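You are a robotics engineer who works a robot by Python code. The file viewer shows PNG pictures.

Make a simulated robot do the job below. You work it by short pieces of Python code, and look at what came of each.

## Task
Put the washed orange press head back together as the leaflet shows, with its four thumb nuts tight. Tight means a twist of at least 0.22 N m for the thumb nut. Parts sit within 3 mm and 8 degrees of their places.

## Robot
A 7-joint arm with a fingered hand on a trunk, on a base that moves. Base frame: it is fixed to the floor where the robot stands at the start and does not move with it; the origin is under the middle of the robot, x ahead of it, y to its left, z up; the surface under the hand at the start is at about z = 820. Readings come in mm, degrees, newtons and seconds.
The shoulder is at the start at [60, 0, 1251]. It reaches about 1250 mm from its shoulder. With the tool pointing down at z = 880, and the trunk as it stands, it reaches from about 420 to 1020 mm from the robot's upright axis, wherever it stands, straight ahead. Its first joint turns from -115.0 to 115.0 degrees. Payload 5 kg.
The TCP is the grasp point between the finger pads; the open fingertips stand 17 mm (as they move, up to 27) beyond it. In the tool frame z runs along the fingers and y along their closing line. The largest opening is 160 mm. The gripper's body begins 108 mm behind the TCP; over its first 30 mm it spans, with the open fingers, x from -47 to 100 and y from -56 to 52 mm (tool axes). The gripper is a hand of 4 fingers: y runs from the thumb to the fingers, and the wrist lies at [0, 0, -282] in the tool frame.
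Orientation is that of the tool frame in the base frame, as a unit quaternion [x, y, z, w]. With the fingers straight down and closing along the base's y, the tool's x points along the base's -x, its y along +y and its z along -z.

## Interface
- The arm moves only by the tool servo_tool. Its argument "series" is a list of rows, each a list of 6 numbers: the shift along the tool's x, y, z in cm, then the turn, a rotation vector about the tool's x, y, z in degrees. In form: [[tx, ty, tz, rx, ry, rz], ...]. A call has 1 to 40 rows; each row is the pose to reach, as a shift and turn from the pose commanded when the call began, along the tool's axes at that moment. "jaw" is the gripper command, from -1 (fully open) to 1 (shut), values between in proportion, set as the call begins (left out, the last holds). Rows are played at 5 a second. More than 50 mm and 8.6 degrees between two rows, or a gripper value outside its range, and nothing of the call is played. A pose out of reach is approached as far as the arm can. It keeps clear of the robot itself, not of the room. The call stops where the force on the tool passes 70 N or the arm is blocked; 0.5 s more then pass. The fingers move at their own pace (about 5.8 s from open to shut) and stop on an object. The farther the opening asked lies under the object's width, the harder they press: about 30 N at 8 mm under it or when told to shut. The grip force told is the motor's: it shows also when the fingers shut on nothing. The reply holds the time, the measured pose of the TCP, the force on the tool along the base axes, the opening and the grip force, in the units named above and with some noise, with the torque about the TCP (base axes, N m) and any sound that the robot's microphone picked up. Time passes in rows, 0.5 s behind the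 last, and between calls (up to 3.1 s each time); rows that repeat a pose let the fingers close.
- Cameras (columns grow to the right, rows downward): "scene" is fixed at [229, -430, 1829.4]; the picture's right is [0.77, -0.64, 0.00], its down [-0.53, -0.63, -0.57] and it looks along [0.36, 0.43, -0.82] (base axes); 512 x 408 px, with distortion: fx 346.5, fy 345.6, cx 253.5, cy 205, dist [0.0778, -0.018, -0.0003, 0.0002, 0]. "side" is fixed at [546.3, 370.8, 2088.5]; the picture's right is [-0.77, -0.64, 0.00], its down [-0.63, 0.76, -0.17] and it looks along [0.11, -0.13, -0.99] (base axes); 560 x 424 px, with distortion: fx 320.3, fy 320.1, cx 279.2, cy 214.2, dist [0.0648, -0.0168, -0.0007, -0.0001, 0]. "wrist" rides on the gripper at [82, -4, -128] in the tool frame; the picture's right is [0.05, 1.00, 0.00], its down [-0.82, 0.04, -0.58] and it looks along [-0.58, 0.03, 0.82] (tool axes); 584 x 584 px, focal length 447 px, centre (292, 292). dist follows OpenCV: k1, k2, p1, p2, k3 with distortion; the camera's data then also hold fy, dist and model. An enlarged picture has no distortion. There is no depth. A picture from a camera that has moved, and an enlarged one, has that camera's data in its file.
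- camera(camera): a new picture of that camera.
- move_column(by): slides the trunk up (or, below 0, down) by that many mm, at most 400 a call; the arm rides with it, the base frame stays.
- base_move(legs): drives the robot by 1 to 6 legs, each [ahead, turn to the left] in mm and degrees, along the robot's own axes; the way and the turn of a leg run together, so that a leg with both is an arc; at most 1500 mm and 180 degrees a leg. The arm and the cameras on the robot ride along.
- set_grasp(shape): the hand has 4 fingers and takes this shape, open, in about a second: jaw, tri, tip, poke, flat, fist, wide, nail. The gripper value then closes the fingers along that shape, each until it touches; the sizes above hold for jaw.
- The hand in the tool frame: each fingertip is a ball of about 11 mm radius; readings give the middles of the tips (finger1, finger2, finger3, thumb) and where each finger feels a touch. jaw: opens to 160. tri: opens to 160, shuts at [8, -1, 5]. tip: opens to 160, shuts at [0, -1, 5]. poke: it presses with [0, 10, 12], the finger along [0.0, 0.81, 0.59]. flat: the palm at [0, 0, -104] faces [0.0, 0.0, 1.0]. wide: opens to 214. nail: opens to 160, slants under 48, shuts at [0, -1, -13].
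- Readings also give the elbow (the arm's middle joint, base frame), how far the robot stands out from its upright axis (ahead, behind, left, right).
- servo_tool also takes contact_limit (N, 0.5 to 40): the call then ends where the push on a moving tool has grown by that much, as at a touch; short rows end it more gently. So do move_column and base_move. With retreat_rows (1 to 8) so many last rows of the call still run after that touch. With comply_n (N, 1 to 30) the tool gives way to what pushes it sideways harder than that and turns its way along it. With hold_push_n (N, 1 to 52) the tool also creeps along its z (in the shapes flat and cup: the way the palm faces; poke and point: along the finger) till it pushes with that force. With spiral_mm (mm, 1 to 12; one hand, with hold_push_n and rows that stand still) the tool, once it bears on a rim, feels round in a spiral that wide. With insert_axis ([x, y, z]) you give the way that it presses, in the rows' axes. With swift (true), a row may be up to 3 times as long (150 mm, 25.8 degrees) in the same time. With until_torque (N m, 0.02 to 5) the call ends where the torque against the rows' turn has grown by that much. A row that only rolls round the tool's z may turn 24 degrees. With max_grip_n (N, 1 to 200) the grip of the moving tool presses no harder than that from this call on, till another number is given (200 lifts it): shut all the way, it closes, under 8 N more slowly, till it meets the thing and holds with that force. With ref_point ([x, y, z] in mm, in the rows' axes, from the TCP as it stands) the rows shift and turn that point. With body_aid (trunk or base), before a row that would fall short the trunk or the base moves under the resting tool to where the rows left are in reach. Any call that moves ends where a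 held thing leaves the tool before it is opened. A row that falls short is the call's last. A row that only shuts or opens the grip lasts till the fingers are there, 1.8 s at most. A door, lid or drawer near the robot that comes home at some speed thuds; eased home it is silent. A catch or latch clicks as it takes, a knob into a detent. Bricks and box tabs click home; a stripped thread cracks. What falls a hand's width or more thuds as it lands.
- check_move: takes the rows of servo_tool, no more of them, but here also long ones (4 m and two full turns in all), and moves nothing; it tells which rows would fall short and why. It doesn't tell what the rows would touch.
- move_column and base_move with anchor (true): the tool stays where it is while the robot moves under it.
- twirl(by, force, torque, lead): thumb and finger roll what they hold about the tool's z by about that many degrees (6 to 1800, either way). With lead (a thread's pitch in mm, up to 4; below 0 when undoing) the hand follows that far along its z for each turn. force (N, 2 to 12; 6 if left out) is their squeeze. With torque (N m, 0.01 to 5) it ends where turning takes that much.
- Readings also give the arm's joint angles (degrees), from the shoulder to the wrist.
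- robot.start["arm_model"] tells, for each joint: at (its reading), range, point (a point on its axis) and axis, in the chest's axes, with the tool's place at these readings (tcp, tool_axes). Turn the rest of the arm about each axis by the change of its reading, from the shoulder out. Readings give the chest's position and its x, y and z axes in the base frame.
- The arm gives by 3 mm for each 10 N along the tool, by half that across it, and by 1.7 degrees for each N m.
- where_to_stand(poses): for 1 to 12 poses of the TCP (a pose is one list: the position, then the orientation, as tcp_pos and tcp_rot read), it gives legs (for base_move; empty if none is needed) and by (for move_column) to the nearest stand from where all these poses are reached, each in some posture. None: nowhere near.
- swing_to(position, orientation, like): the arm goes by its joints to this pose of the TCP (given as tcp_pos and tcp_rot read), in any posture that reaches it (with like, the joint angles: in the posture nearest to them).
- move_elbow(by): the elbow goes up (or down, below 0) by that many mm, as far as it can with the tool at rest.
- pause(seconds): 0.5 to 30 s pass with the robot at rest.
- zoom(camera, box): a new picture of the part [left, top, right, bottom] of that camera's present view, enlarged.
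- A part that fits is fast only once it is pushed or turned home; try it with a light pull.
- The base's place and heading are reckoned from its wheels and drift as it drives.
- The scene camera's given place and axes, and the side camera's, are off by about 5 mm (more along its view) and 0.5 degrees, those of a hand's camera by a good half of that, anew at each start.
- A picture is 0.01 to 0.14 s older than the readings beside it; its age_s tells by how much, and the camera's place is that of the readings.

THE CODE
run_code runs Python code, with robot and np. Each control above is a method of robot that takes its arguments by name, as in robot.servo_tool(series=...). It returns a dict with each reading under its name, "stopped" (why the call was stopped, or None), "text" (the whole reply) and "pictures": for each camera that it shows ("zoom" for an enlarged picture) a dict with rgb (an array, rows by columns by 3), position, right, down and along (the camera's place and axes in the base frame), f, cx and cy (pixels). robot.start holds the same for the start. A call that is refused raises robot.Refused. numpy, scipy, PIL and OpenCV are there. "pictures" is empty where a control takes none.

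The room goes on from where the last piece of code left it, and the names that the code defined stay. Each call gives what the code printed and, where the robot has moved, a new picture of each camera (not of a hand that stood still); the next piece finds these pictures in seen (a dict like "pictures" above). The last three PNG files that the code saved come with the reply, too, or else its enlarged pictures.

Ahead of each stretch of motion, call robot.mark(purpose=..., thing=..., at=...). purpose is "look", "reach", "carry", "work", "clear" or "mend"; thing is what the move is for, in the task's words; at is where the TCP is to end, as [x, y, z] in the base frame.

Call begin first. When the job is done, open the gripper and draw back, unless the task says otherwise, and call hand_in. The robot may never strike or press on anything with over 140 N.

Request:
begin()

```text
The code runs in /workdir/runs/start0.
time: 0.0
tcp_pos: [678.5, 286.4, 1174.6]
tcp_rot: [0.001, 1.0, 0.0, 0.0]
ft_force: [0.4, 0.3, 1.0]
wrist_torque: [0.0, 0.01, -0.03]
gripper_width: 159.8
grasp_force: 0.0
shape: jaw
fingertips: [[29.7, 90.4, 6.6], [-0.8, 89.6, 7.4], [-30.1, 90.3, 7.0], [0.4, -91.9, 3.5]]
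joint angles: [-17.5, 28.2, 9.9, 95.1, -5.6, 57.2, -60.7]
elbow: [314.8, 89.7, 1667.5]
trunk travel left (down, up): [-606.0, 384.0]
robot x, y, heading: [-0.5, 3.3, 0.1]
stands out: [745.0, 310.0, 389.0, 350.0]
chest position: [0.3, -0.5, 1250.3]
chest axes: [[1.0, 0.0, -0.0001], [0.0, 1.0, -0.0002], [0.0001, 0.0002, 1.0]]
at 0 s; pictures: scene, wrist, side
```

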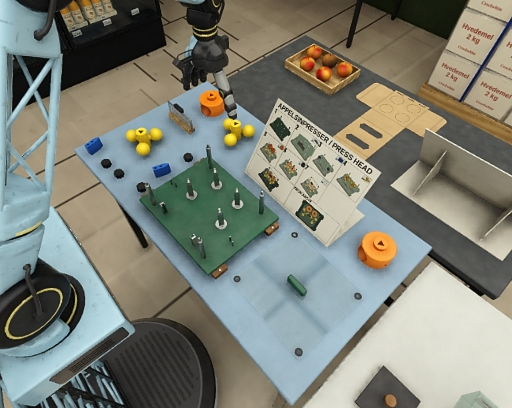

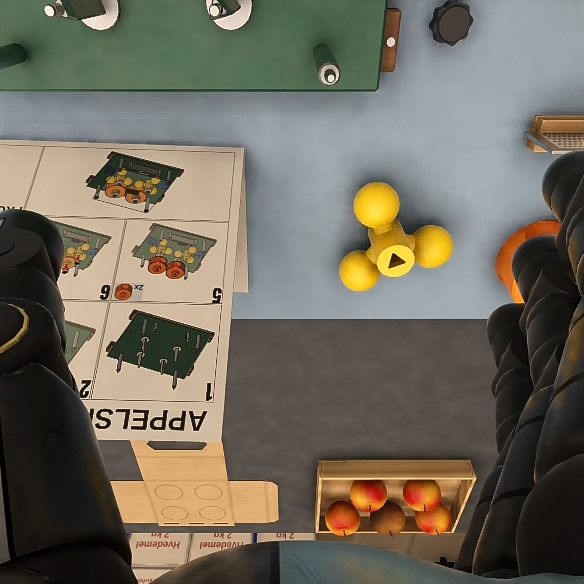

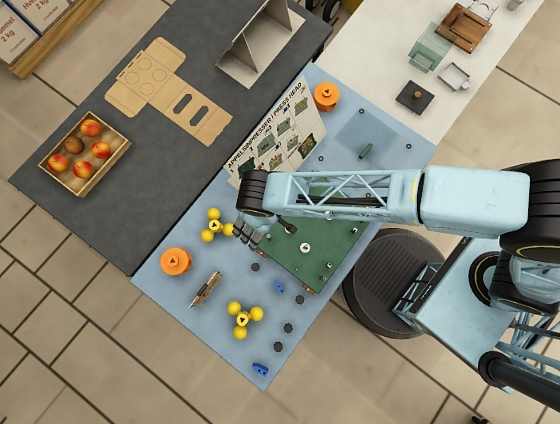

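```python
print(robot.start.keys())
print(robot.start['arm_model'])
for k,v in robot.start['pictures'].items():
    print(k,{a:b for a,b in v.items() if a!='rgb'})
r=robot.zoom(camera='scene',box=[240,90,390,250])
print(r['text'])
z=r['pictures']['zoom']
print(z['rgb'].shape,{a:b for a,b in z.items() if a!='rgb'})
```

```text
dict_keys(['stopped', 'text', 'time', 'tcp_pos', 'tcp_rot', 'ft_force', 'wrist_torque', 'gripper_width', 'grasp_force', 'shape', 'fingertips', 'joint angles', 'elbow', 'trunk travel left (down, up)', 'robot x, y, heading', 'stands out', 'chest position', 'chest axes', 'pictures', 'arm_model'])
{'at': [-17.47, 28.19, 9.93, 95.12, -5.59, 57.17, -60.72], 'range': [[-112.0, 112.0], [-18.0, 155.0], [-147.0, 147.0], [2.0, 147.0], [-164.0, 164.0], [-115.0, 115.0], [-172.0, 172.0]], 'point': [[59.9, -0.2, -99.9], [59.9, -0.2, 0.1], [127.4, 21.0, 132.1], [318.4, 88.9, 420.0], [448.9, 157.2, 376.2], [678.6, 285.9, 206.4], [678.6, 285.9, 136.4]], 'axis': [[0.0001, 0.0002, -1.0], [-0.3002, 0.9539, 0.0001], [0.4506, 0.1417, 0.8814], [-0.4407, 0.894, 0.0816], [0.7331, 0.4108, -0.542], [-0.489, 0.8723, -0.0003], [0.0003, -0.0001, -1.0]], 'slides': [False, False, False, False, False, False, False], 'tcp': [678.7, 285.9, -75.4], 'tool_axes': [[-1.0, 0.0001, -0.0003], [0.0001, 1.0, -0.0001], [0.0003, -0.0001, -1.0]]}
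scene {'position': array([ 229. , -430. , 1829.4]), 'right': array([ 0.7688, -0.6394,  0.    ]), 'down': array([-0.5272, -0.6339, -0.5658]), 'along': array([ 0.3618,  0.435 , -0.8245]), 'f': 346.5, 'cx': 253.5, 'cy': 205.0, 'fy': 345.6, 'dist': array([ 0.0778, -0.018 , -0.0003,  0.0002,  0.    ]), 'model': 'radial', 'age_s': 0.083}
wrist {'position': array([ 597.6,  282.7, 1303.6]), 'right': array([-5.100e-02,  9.987e-01,  3.000e-04]), 'down': array([0.8154, 0.0416, 0.5775]), 'along': array([ 0.5767,  0.0297, -0.8164]), 'f': 446.6, 'cx': 292.0, 'cy': 292.0, 'age_s': 0.093}
side {'position': array([ 546.3,  370.8, 2088.5]), 'right': array([-0.7713, -0.6365,  0.    ]), 'down': array([-0.6274,  0.7603, -0.1682]), 'along': array([ 0.107 , -0.1297, -0.9858]), 'f': 320.3, 'cx': 279.2, 'cy': 214.2, 'fy': 320.1, 'dist': array([ 0.0648, -0.0168, -0.0007, -0.0001,  0.    ]), 'model': 'radial', 'age_s': 0.09}
2.57 times; it has an f, cx and cy of its own
(410, 512, 3) {'position': array([ 229. , -430. , 1829.4]), 'right': array([ 0.7688, -0.6394,  0.    ]), 'down': array([-0.5272, -0.6339, -0.5658]), 'along': array([ 0.3618,  0.435 , -0.8245]), 'f': 890.4, 'cx': 100.1, 'cy': 293.7, 'age_s': 0.083}
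at 0 s; pictures: 002_zoom.png
```

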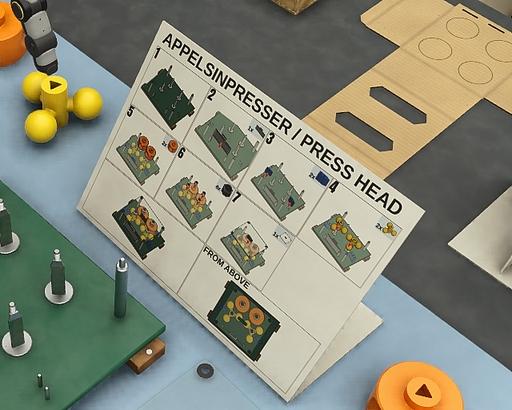

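```python
from PIL import Image
import cv2
def zm(cam,cx,cy,w=85,name=None,scale=2):
    asp={'scene':408/512,'side':424/560,'wrist':1}[cam]
    h=w*asp
    r=robot.zoom(camera=cam,box=[cx-w/2,cy-h/2,cx+w/2,cy+h/2])
    p=r['pictures']['zoom']
    if name:
        im=Image.fromarray(p['rgb']); im=im.resize((int(im.width*scale),int(im.height*scale)),Image.LANCZOS); im.save(name)
    return p
a=zm('scene',290,145,85,'a.png');b=zm('scene',335,175,85,'b.png');c=zm('scene',295,195,85,'c.png')
print(a['rgb'].shape)
```

```text
(410, 512, 3)
at 0 s; pictures: a.png, b.png, c.png
```

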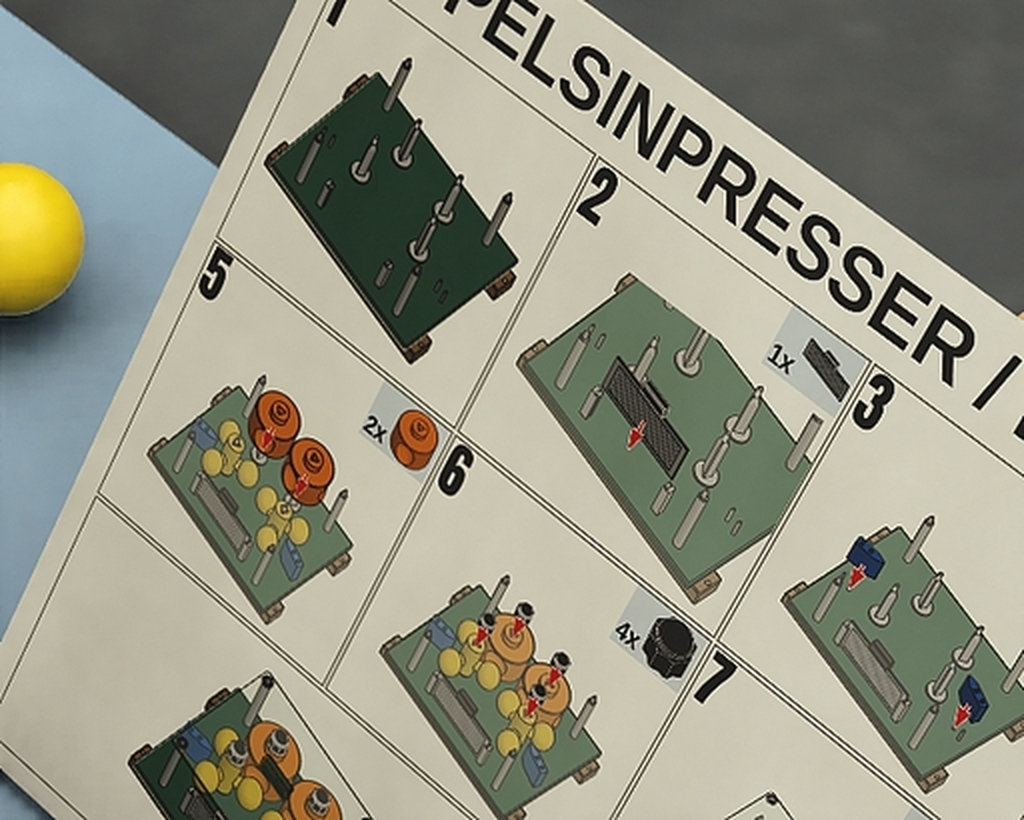

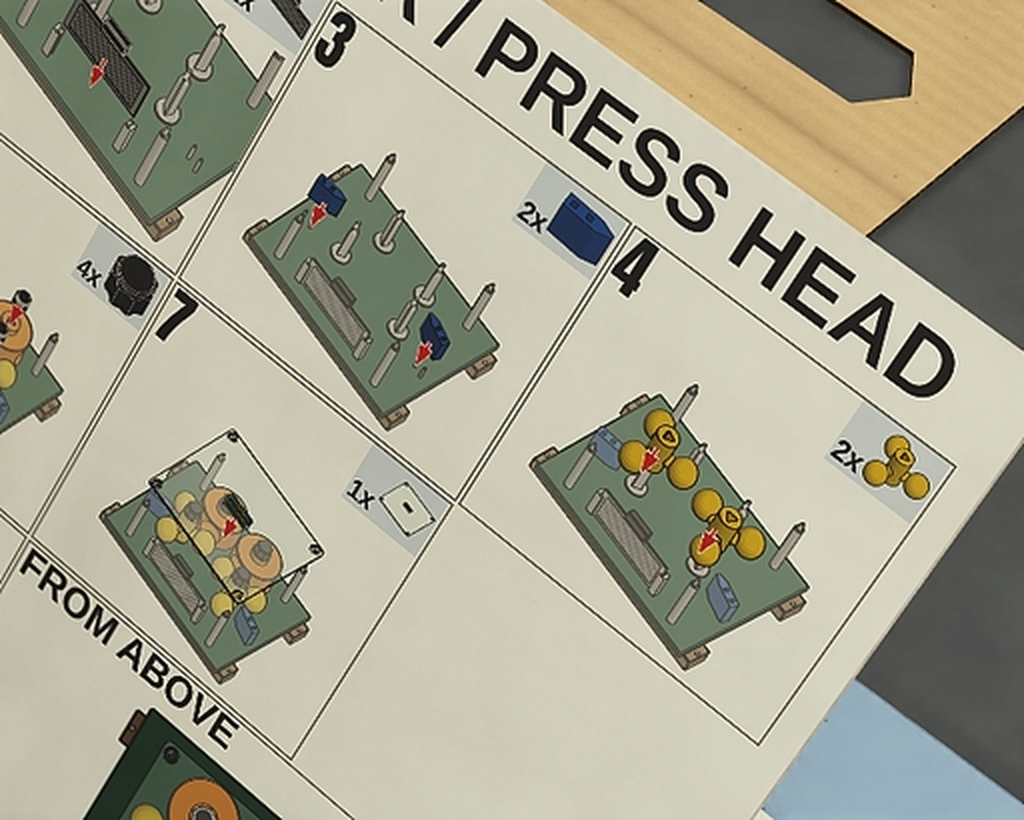

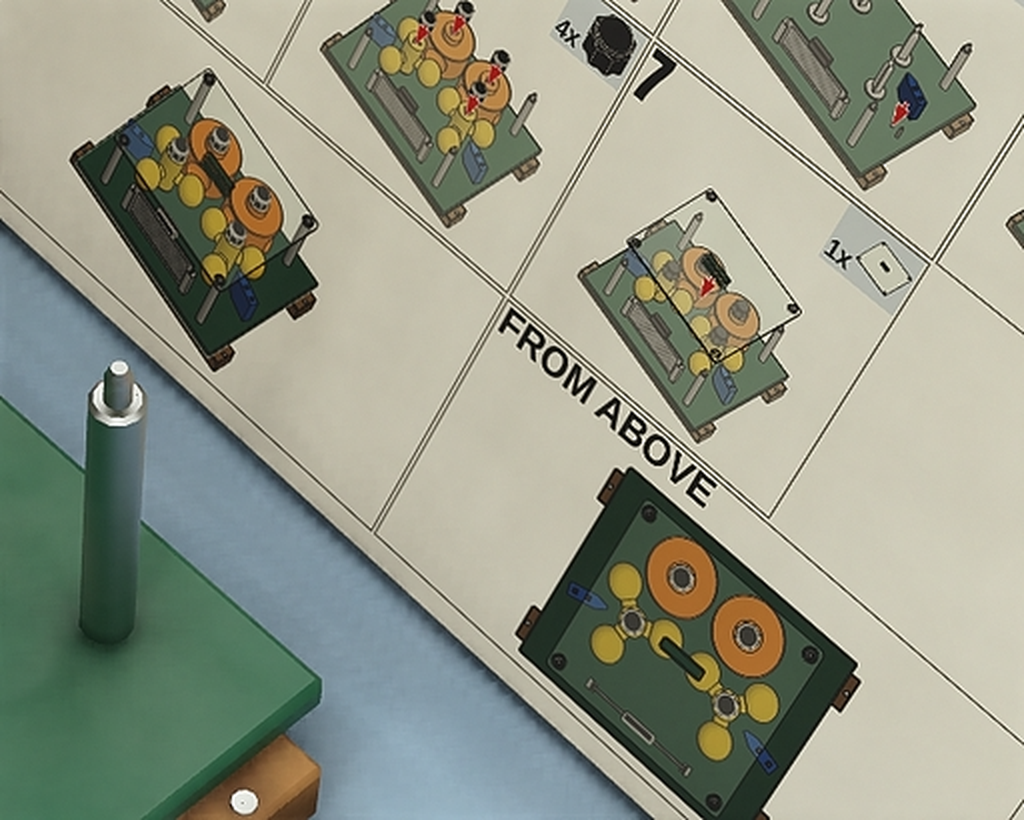

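```python
a=zm('scene',311,215,50,'a.png');b=zm('scene',205,212,170,'b.png');c=zm('wrist',140,240,200,'c.png')
```

```text
at 0 s; pictures: a.png, b.png, c.png
```

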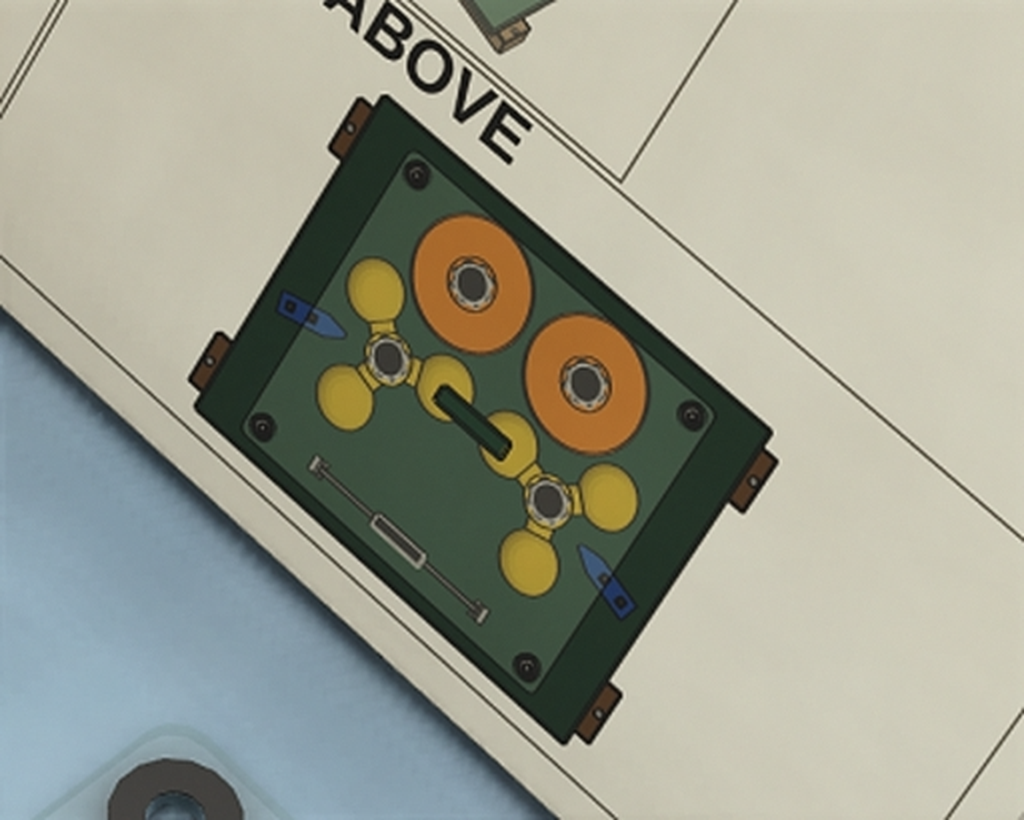

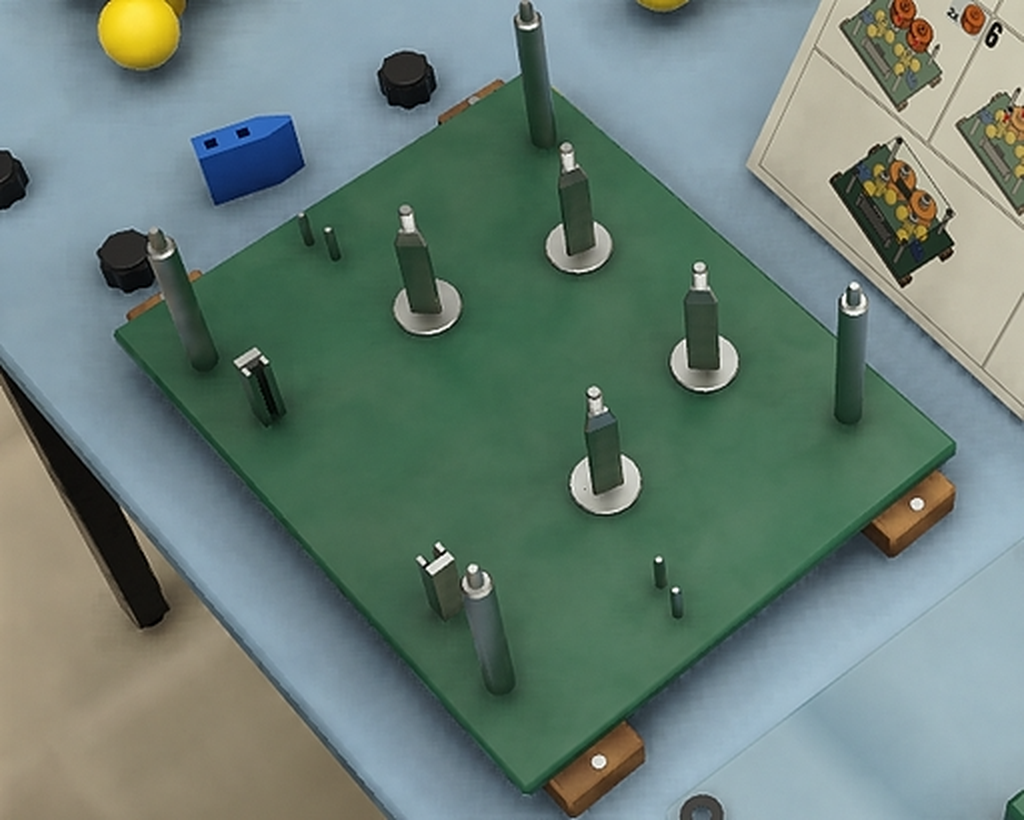

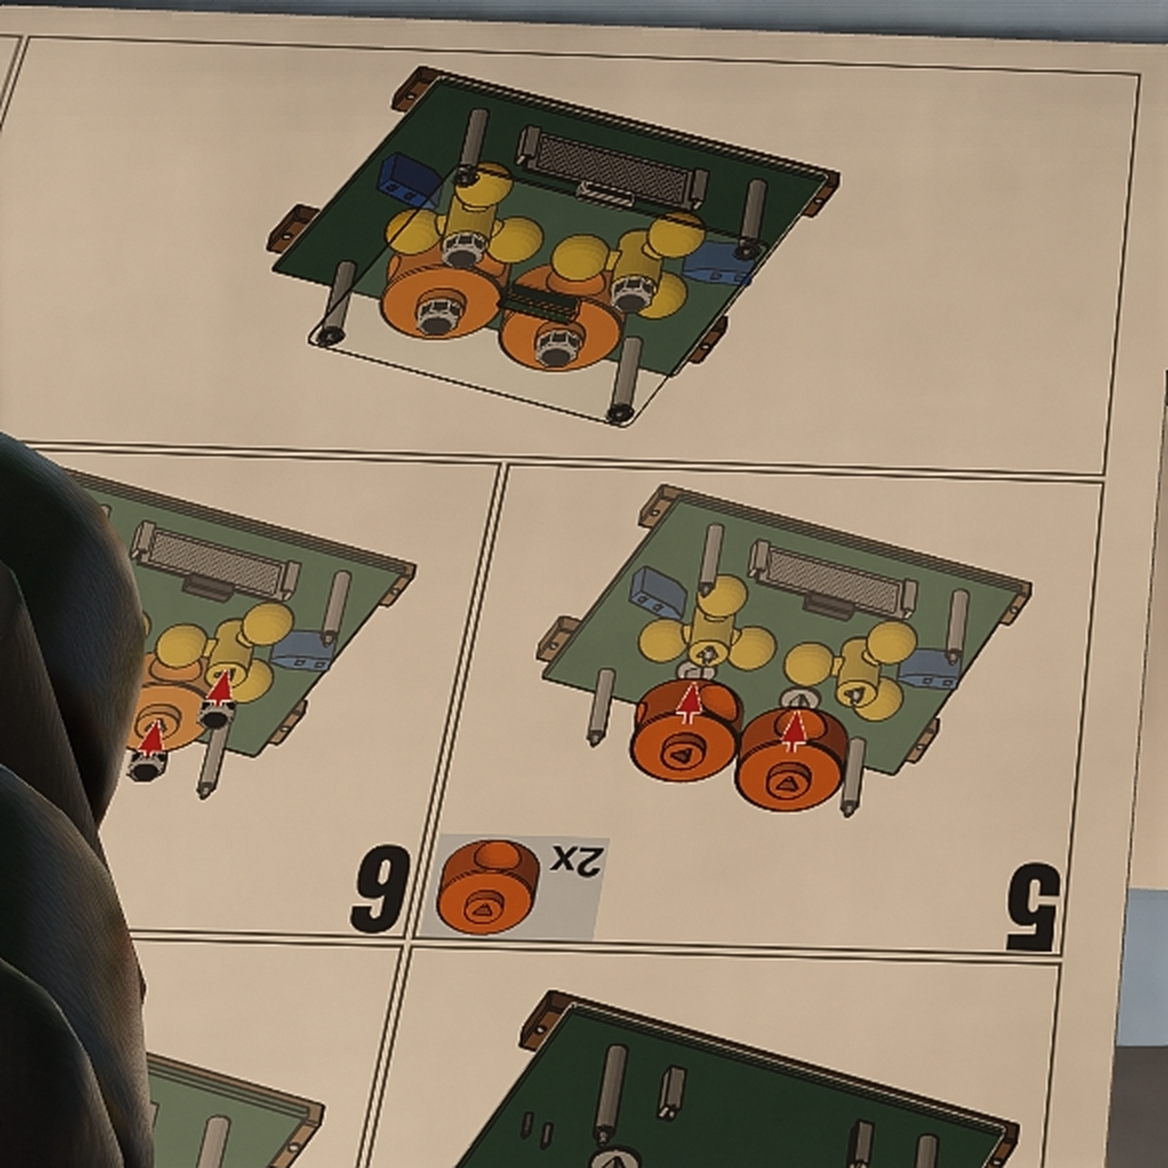

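```python
a=zm('scene',120,160,90,'a.png');b=zm('scene',210,120,100,'b.png');c=zm('scene',310,295,180,'c.png')
```

```text
at 0 s; pictures: a.png, b.png, c.png
```

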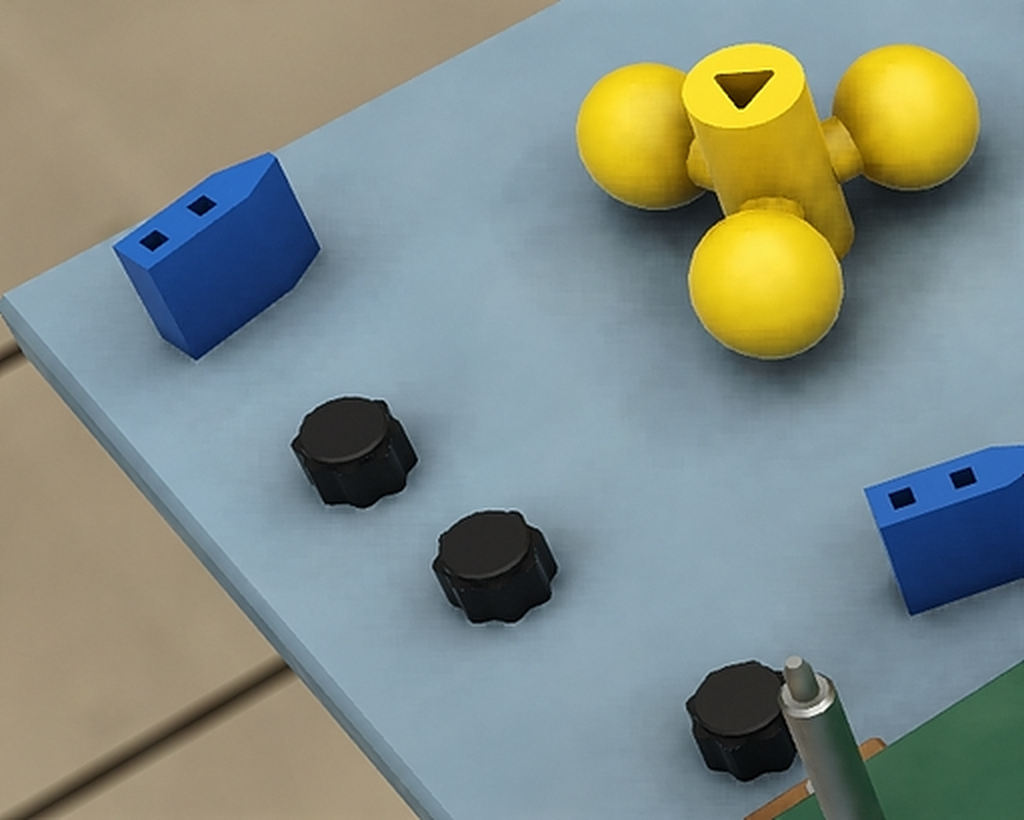

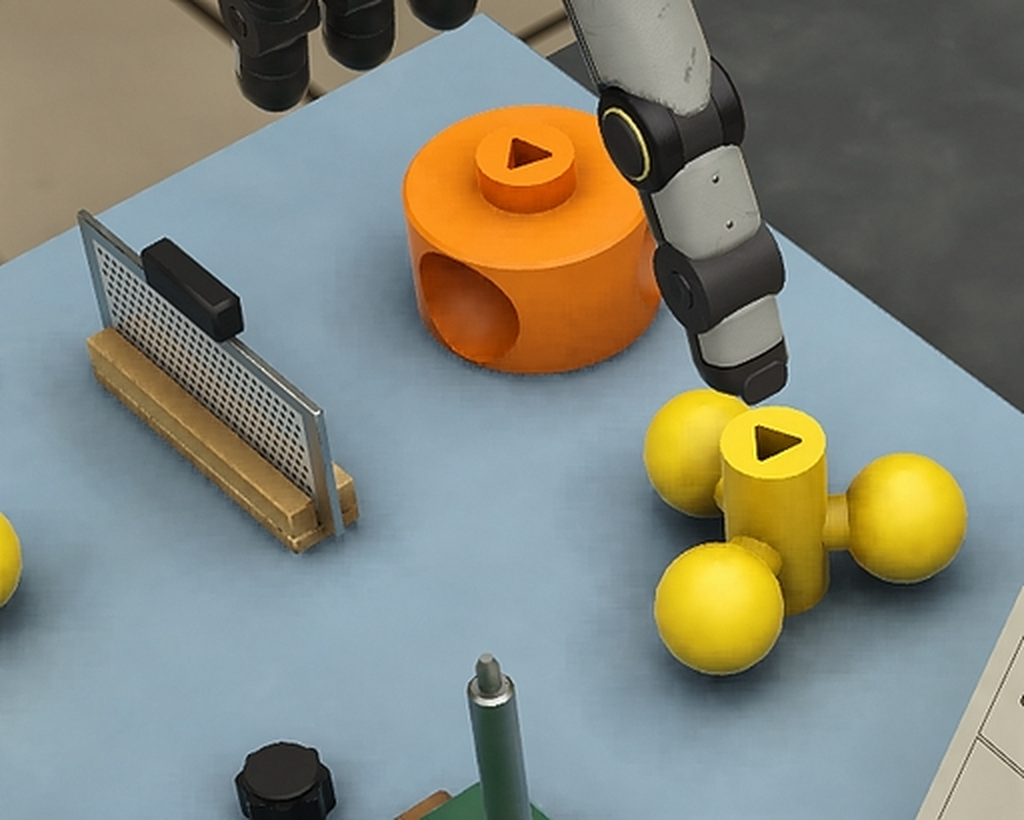

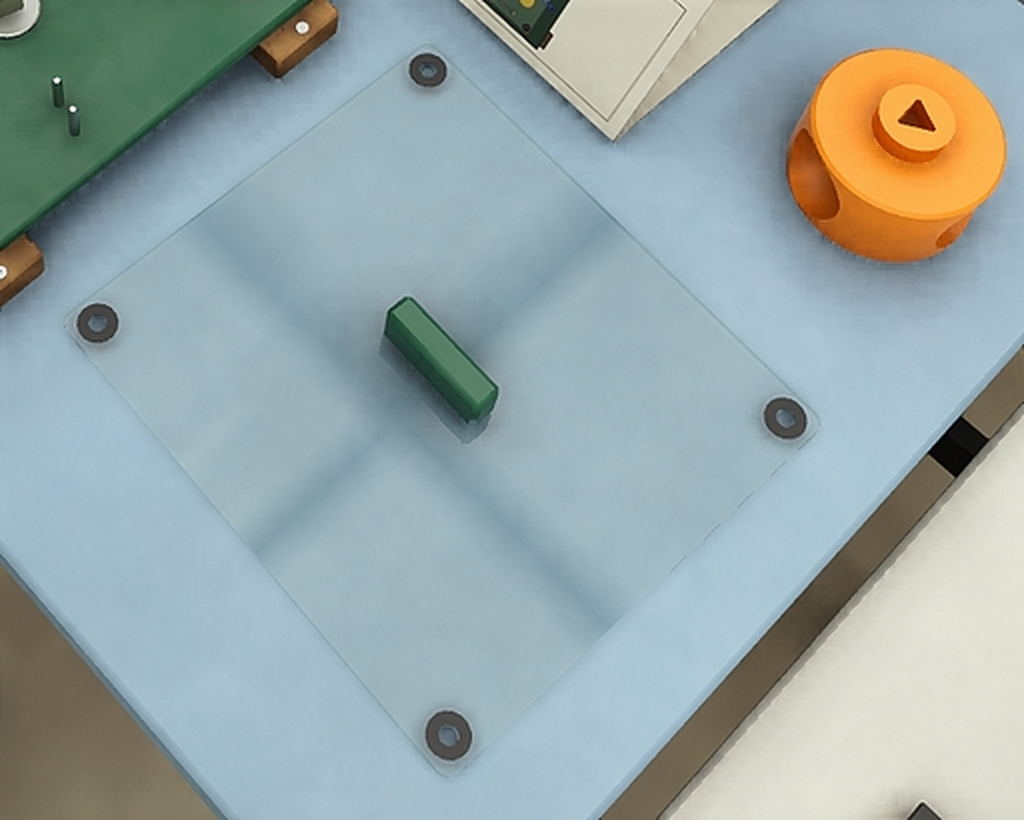

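```python
a=zm('side',200,260,130,'a.png');b=zm('side',265,330,130,'b.png');c=zm('side',312,248,130,'c.png')
```

```text
at 0 s; pictures: a.png, b.png, c.png
```

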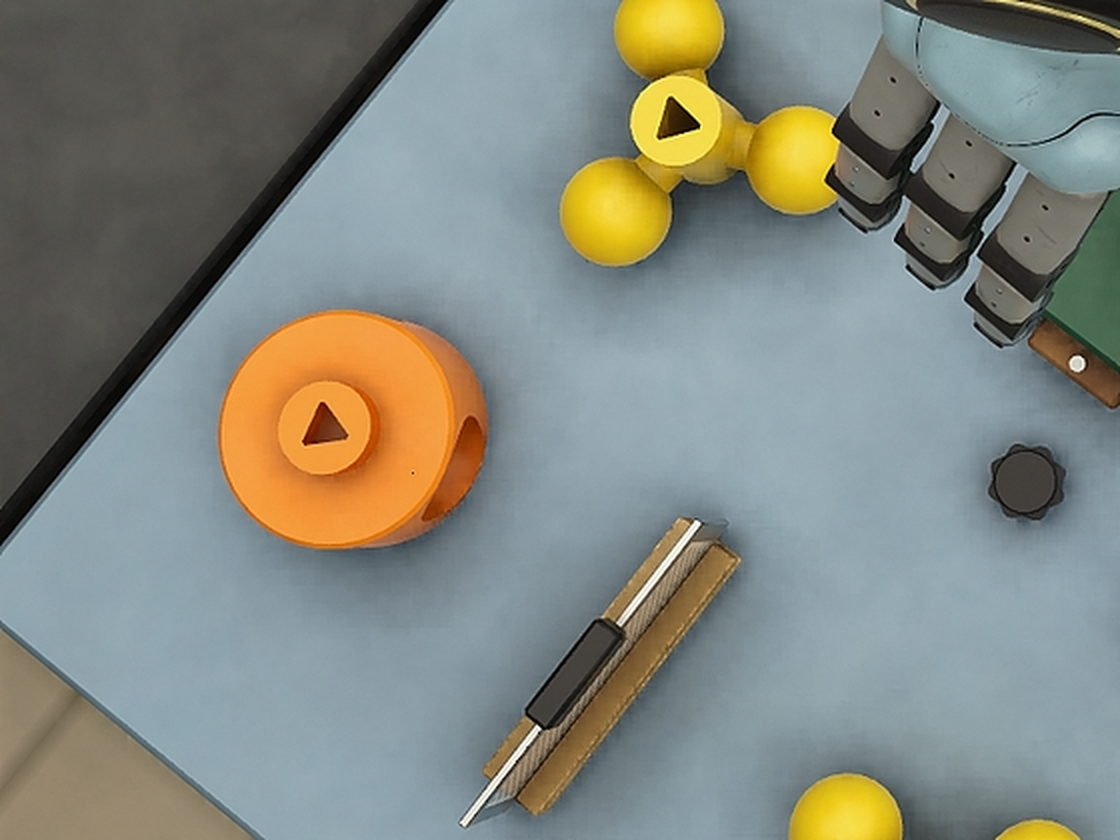

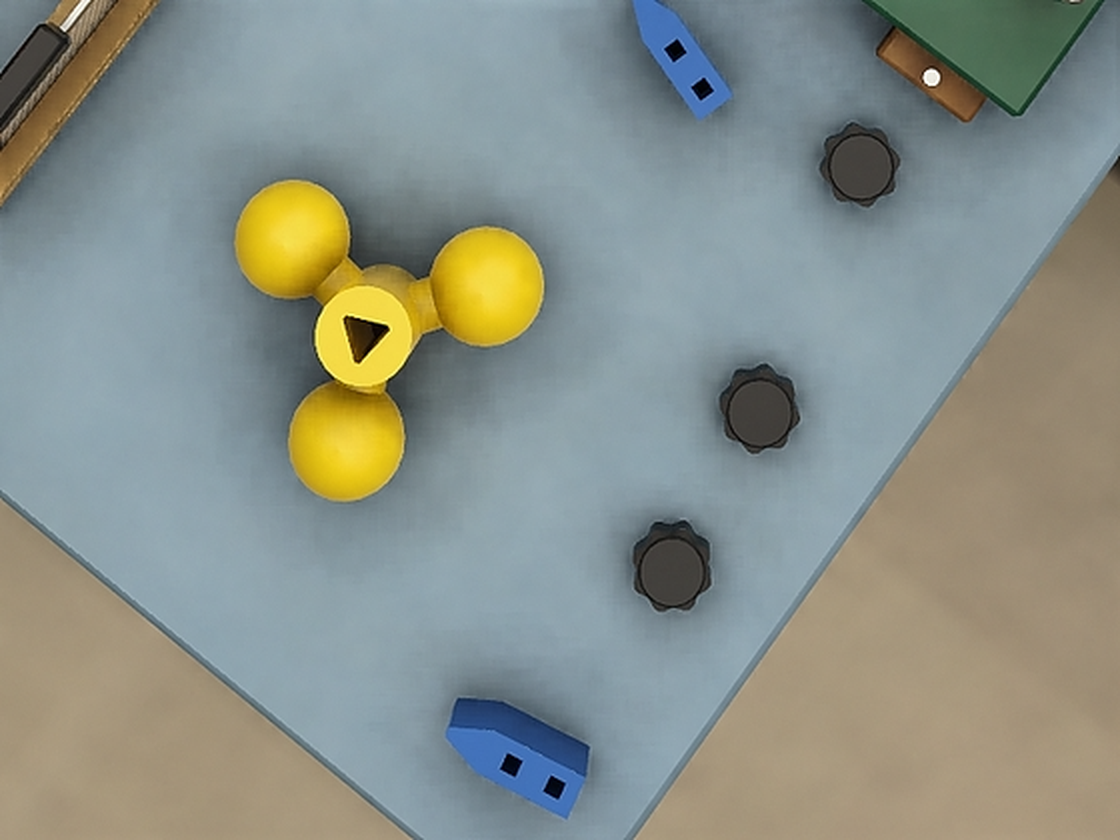

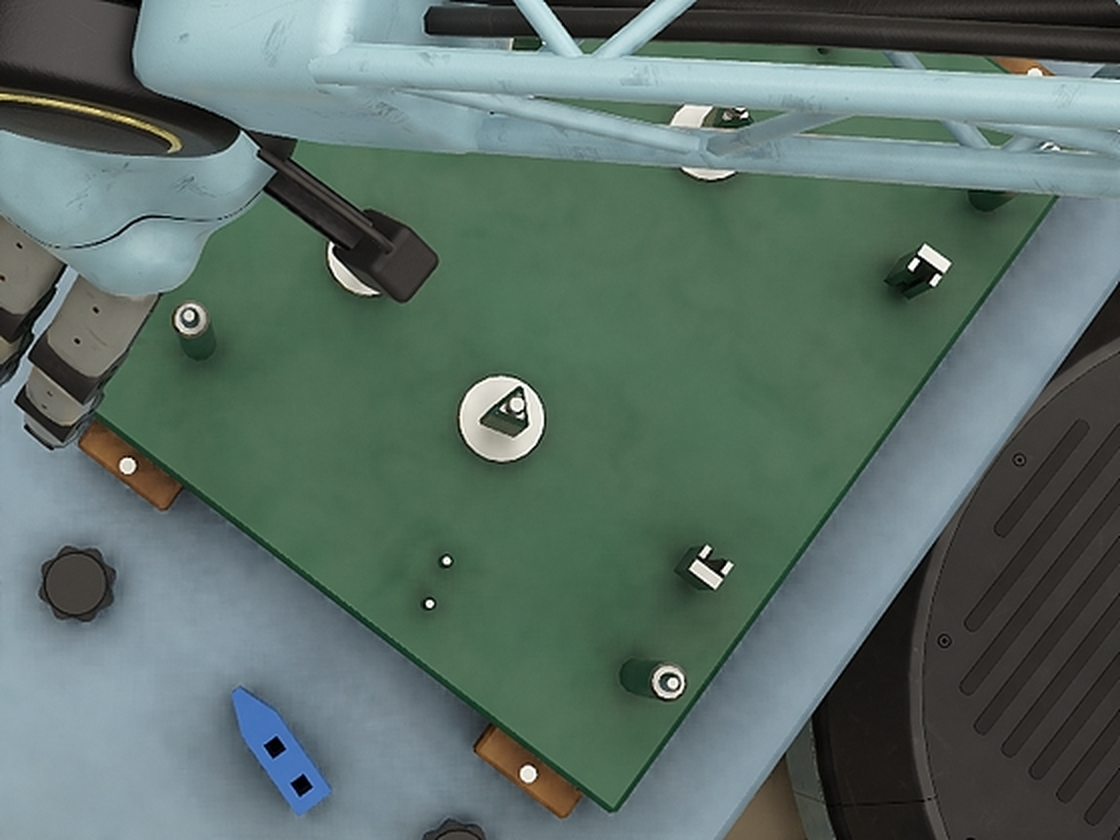

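```python
import pickle, time
from scipy.spatial.transform import Rotation as Rot
SZ={'scene':(512,408),'side':(560,424),'wrist':(584,584)}
t0=time.time()
p=zm('side',312,248,560/6); print(p['rgb'].shape,p['f'],p['cx'],p['cy'],time.time()-t0)
p=zm('scene',312,248,512/6); print(p['rgb'].shape,p['f'],p['cx'],p['cy'],time.time()-t0)
p=zm('wrist',312,248,584/6); print(p['rgb'].shape,p['f'],p['cx'],p['cy'],time.time()-t0)
print({a:b for a,b in p.items() if a!='rgb'})
```

```text
(420, 560, 3) 1908.3 85.3 8.9 0.7349662780761719
(410, 512, 3) 2088.5 -94.5 -54.1 1.356734037399292
(584, 584, 3) 2677.5 172.1 555.8 2.2106456756591797
{'position': array([ 597.6,  282.7, 1303.6]), 'right': array([-5.100e-02,  9.987e-01,  3.000e-04]), 'down': array([0.8154, 0.0416, 0.5775]), 'along': array([ 0.5767,  0.0297, -0.8164]), 'f': 2677.5, 'cx': 172.1, 'cy': 555.8, 'age_s': 0.093}
at 0 s; pictures: 015_zoom.png, 016_zoom.png, 017_zoom.png
```

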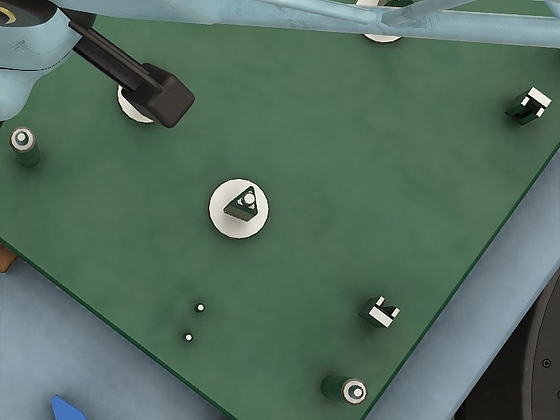

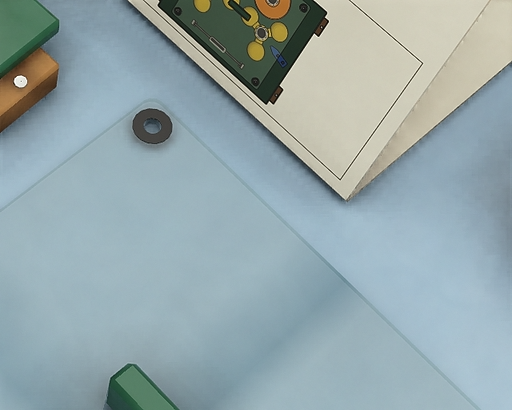

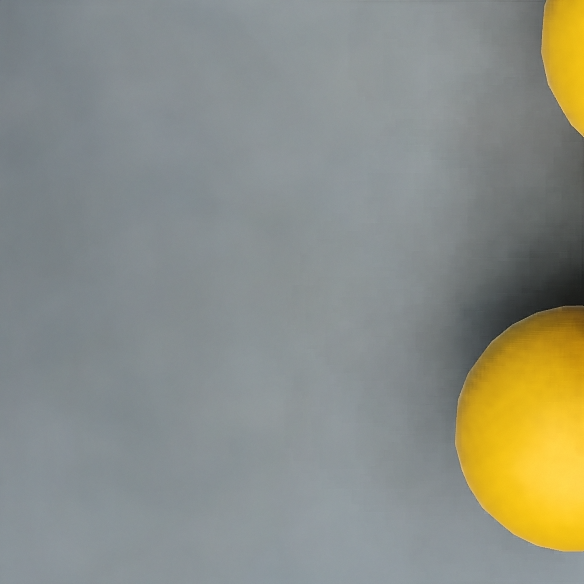

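```python
lib = r'''
import numpy as np, cv2, pickle, time
from PIL import Image
from scipy.spatial.transform import Rotation as Rot
from scipy.optimize import least_squares
SZ={'scene':(512,408),'side':(560,424),'wrist':(584,584)}
FF={'scene':2100.,'side':1920.,'wrist':2680.}
class View:
    def __init__(s,p,cam=None):
        s.rgb=p['rgb']; s.pos=np.array(p['position'],float)
        M=np.array([p['right'],p['down'],p['along']],float).T
        U,_,Vt=np.linalg.svd(M); s.R=U@Vt
        s.pos0=s.pos.copy(); s.R0=s.R.copy()
        s.f=p['f']; s.cx=p['cx']; s.cy=p['cy']; s.cam=cam
    def proj(s,P):
        q=(np.asarray(P,float)-s.pos)@s.R
        return np.stack([s.cx+s.f*q[...,0]/q[...,2], s.cy+s.f*q[...,1]/q[...,2]],-1)
    def ray(s,u,v):
        d=s.R@np.array([(u-s.cx)/s.f,(v-s.cy)/s.f,1.]); return d/np.linalg.norm(d)
    def hit(s,u,v,z):
        d=s.ray(u,v); return s.pos+d*(z-s.pos[2])/d[2]
def mosaic(robot,cam,box,k=6):
    W,H=SZ[cam]; w=W/k; h=H/k
    l,t,r,b=box
    l=max(l,0);t=max(t,0);r=min(r,W);b=min(b,H)
    nx=max(1,int(np.ceil((r-l-w)/(w*0.9)))+1); ny=max(1,int(np.ceil((b-t-h)/(h*0.9)))+1)
    xs=np.linspace(l,r-w,nx) if nx>1 else [np.clip((l+r-w)/2,0,W-w)]
    ys=np.linspace(t,b-h,ny) if ny>1 else [np.clip((t+b-h)/2,0,H-h)]
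    tiles=[robot.zoom(camera=cam,box=[float(x),float(y),float(x+w),float(y+h)])['pictures']['zoom'] for y in ys for x in xs]
    F=FF[cam]; CX=W*3.; CY=H*3.
    acc=np.zeros((H*6,W*6,3),np.float32); wt=np.zeros((H*6,W*6),np.float32)
    for p in tiles:
        s=F/p['f']; hh,ww=p['rgb'].shape[:2]
        A=np.array([[s,0,(0.5-p['cx'])*s+CX-0.5],[0,s,(0.5-p['cy'])*s+CY-0.5]])
        m=np.minimum.outer(np.minimum(np.arange(hh),np.arange(hh)[::-1]),np.minimum(np.arange(ww),np.arange(ww)[::-1])).astype(np.float32)
        m=np.clip(m-1,0,30)
        im=cv2.warpAffine(p['rgb'].astype(np.float32),A,(W*6,H*6),flags=cv2.INTER_CUBIC,borderMode=cv2.BORDER_REPLICATE)
        mm=cv2.warpAffine(m,A,(W*6,H*6),flags=cv2.INTER_LINEAR)
        acc+=im*mm[...,None]; wt+=mm
    out=np.clip(acc/np.maximum(wt,1e-6)[...,None],0,255).astype(np.uint8)
    q=dict(tiles[0]); q.update(rgb=out,f=F,cx=CX,cy=CY)
    return View(q,cam)
def crop(v,c,half,size=500,pts=None,lines=None,gain=1.,gamma=1.,label=None):
    """c: pixel (2) or world point (3); continuous pixel coords on ticks"""
    c=np.asarray(c,float)
    if len(c)==3: c=v.proj(c)
    x0=int(round(c[0]-half)); y0=int(round(c[1]-half)); s=size/(2*half)
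    A=np.array([[s,0,(0.5-x0)*s-0.5],[0,s,(0.5-y0)*s-0.5]])
    src=v.rgb
    if s<0.8: src=cv2.GaussianBlur(src,(0,0),0.35/s)
    im=cv2.warpAffine(src,A,(size,size),flags=cv2.INTER_CUBIC)
    if gain!=1 or gamma!=1: im=np.clip(255*gain*(im/255.)**gamma,0,255).astype(np.uint8)
    st=[k for k in (5,10,20,50,100,200,500,1000) if k*s>=55][0]
    for x in range(-(-x0//st)*st,int(x0+2*half),st):
        X=int(round((x-x0)*s)); cv2.line(im,(X,0),(X,8),(255,0,0),1); cv2.putText(im,str(x),(X-16,20),0,0.4,(255,0,0),1,cv2.LINE_AA)
    for y in range(-(-y0//st)*st,int(y0+2*half),st):
        Y=int(round((y-y0)*s)); cv2.line(im,(0,Y),(8,Y),(255,0,0),1); cv2.putText(im,str(y),(10,Y+4),0,0.4,(255,0,0),1,cv2.LINE_AA)
    def T(P):
        P=np.asarray(P,float)
        if P.shape[-1]==3: P=v.proj(P)
        return np.round((((P-[x0,y0])*s)-0.5)*16).astype(np.int32)
    for L in (lines or []):
        cv2.polylines(im,[T(L)],False,(255,0,255),1,cv2.LINE_AA,4)
    if pts is not None:
        for P in pts:
            q=T(P)
            cv2.line(im,(int(q[0]-80),int(q[1])),(int(q[0]+80),int(q[1])),(255,0,0),1,cv2.LINE_AA,4); cv2.line(im,(int(q[0]),int(q[1]-80)),(int(q[0]),int(q[1]+80)),(255,0,0),1,cv2.LINE_AA,4)
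    cv2.putText(im,(label or '')+' o=%d,%d s=%.2f'%(x0,y0,s),(40,size-8),0,0.45,(255,255,0),1,cv2.LINE_AA)
    return im
def sheet(ims,name,cols=2):
    ims=list(ims)
    while len(ims)%cols: ims.append(np.zeros_like(ims[0]))
    Image.fromarray(np.vstack([np.hstack(ims[i:i+cols]) for i in range(0,len(ims),cols)])).save(name)
def tri(obs):
    A=np.zeros((3,3)); b=np.zeros(3)
    for v,uv in obs:
        d=v.ray(*uv); M=np.eye(3)-np.outer(d,d); A+=M; b+=M@v.pos
    P=np.linalg.solve(A,b)
    return P,[float(np.linalg.norm(np.cross(P-v.pos,v.ray(*uv)))) for v,uv in obs]
def ortho(v,c,half,size=500,pts=None,lines=None,gain=1.,gamma=1.,label=''):
    """plan view at height c[2]; picture right = -y, up = +x"""
    s=size/(2*half); g=(np.arange(size)+0.5)/s-half
    X=c[0]-g[:,None]+0*g[None,:]; Y=c[1]-g[None,:]+0*g[:,None]
    uv=v.proj(np.stack([X,Y,0*X+c[2]],-1)).astype(np.float32)-0.5
    im=cv2.remap(v.rgb,uv[...,0],uv[...,1],cv2.INTER_CUBIC)
    if gain!=1 or gamma!=1: im=np.clip(255*gain*(im/255.)**gamma,0,255).astype(np.uint8)
    st=[k for k in (1,2,5,10,20,50,100,200) if k*s>=45][0]
    for x in np.arange(np.ceil((c[0]-half)/st)*st,c[0]+half,st):
        R=int(round((c[0]+half-x)*s)); cv2.line(im,(0,R),(8,R),(255,0,0),1); cv2.putText(im,'%d'%x,(10,R+4),0,0.4,(255,0,0),1,cv2.LINE_AA)
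    for y in np.arange(np.ceil((c[1]-half)/st)*st,c[1]+half,st):
        C=int(round((c[1]+half-y)*s)); cv2.line(im,(C,0),(C,8),(255,0,0),1); cv2.putText(im,'%d'%y,(C-12,20),0,0.4,(255,0,0),1,cv2.LINE_AA)
    def T(P):
        P=np.asarray(P,float)
        return np.round((np.stack([(c[1]+half-P[...,1])*s,(c[0]+half-P[...,0])*s],-1)-0.5)*16).astype(np.int32)
    for L in (lines or []): cv2.polylines(im,[T(L)],False,(255,0,255),1,cv2.LINE_AA,4)
    if pts is not None:
        for P in pts:
            q=T(P)
            cv2.line(im,(int(q[0]-80),int(q[1])),(int(q[0]+80),int(q[1])),(255,0,0),1,cv2.LINE_AA,4); cv2.line(im,(int(q[0]),int(q[1]-80)),(int(q[0]),int(q[1]+80)),(255,0,0),1,cv2.LINE_AA,4)
    cv2.putText(im,label+' c=%.1f,%.1f,%.1f s=%.1f'%(c[0],c[1],c[2],s),(40,size-8),0,0.45,(255,255,0),1,cv2.LINE_AA)
    return im
def circ(c,r,n=60):
    a=np.linspace(0,2*np.pi,n+1); return np.stack([c[0]+r*np.cos(a),c[1]+r*np.sin(a),c[2]+0*a],-1)
'''
open('lib.py','w').write(lib); exec(lib)
np.set_printoptions(precision=2,suppress=True,linewidth=160)
V={}
V['S0']=mosaic(robot,'scene',[65,40,440,408])
V['D0']=mosaic(robot,'side',[125,55,445,400])
V['W0']=mosaic(robot,'wrist',[0,0,584,340])
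sheet([crop(V['S0'],(1500,1330),1150,1150)],'a.png',1)
sheet([crop(V['D0'],(1700,1350),1050,1050)],'b.png',1)
sheet([crop(V['W0'],(1752,1752),1752,1168)],'c.png',1)
```

```text
at 0 s; pictures: a.png, b.png, c.png
```

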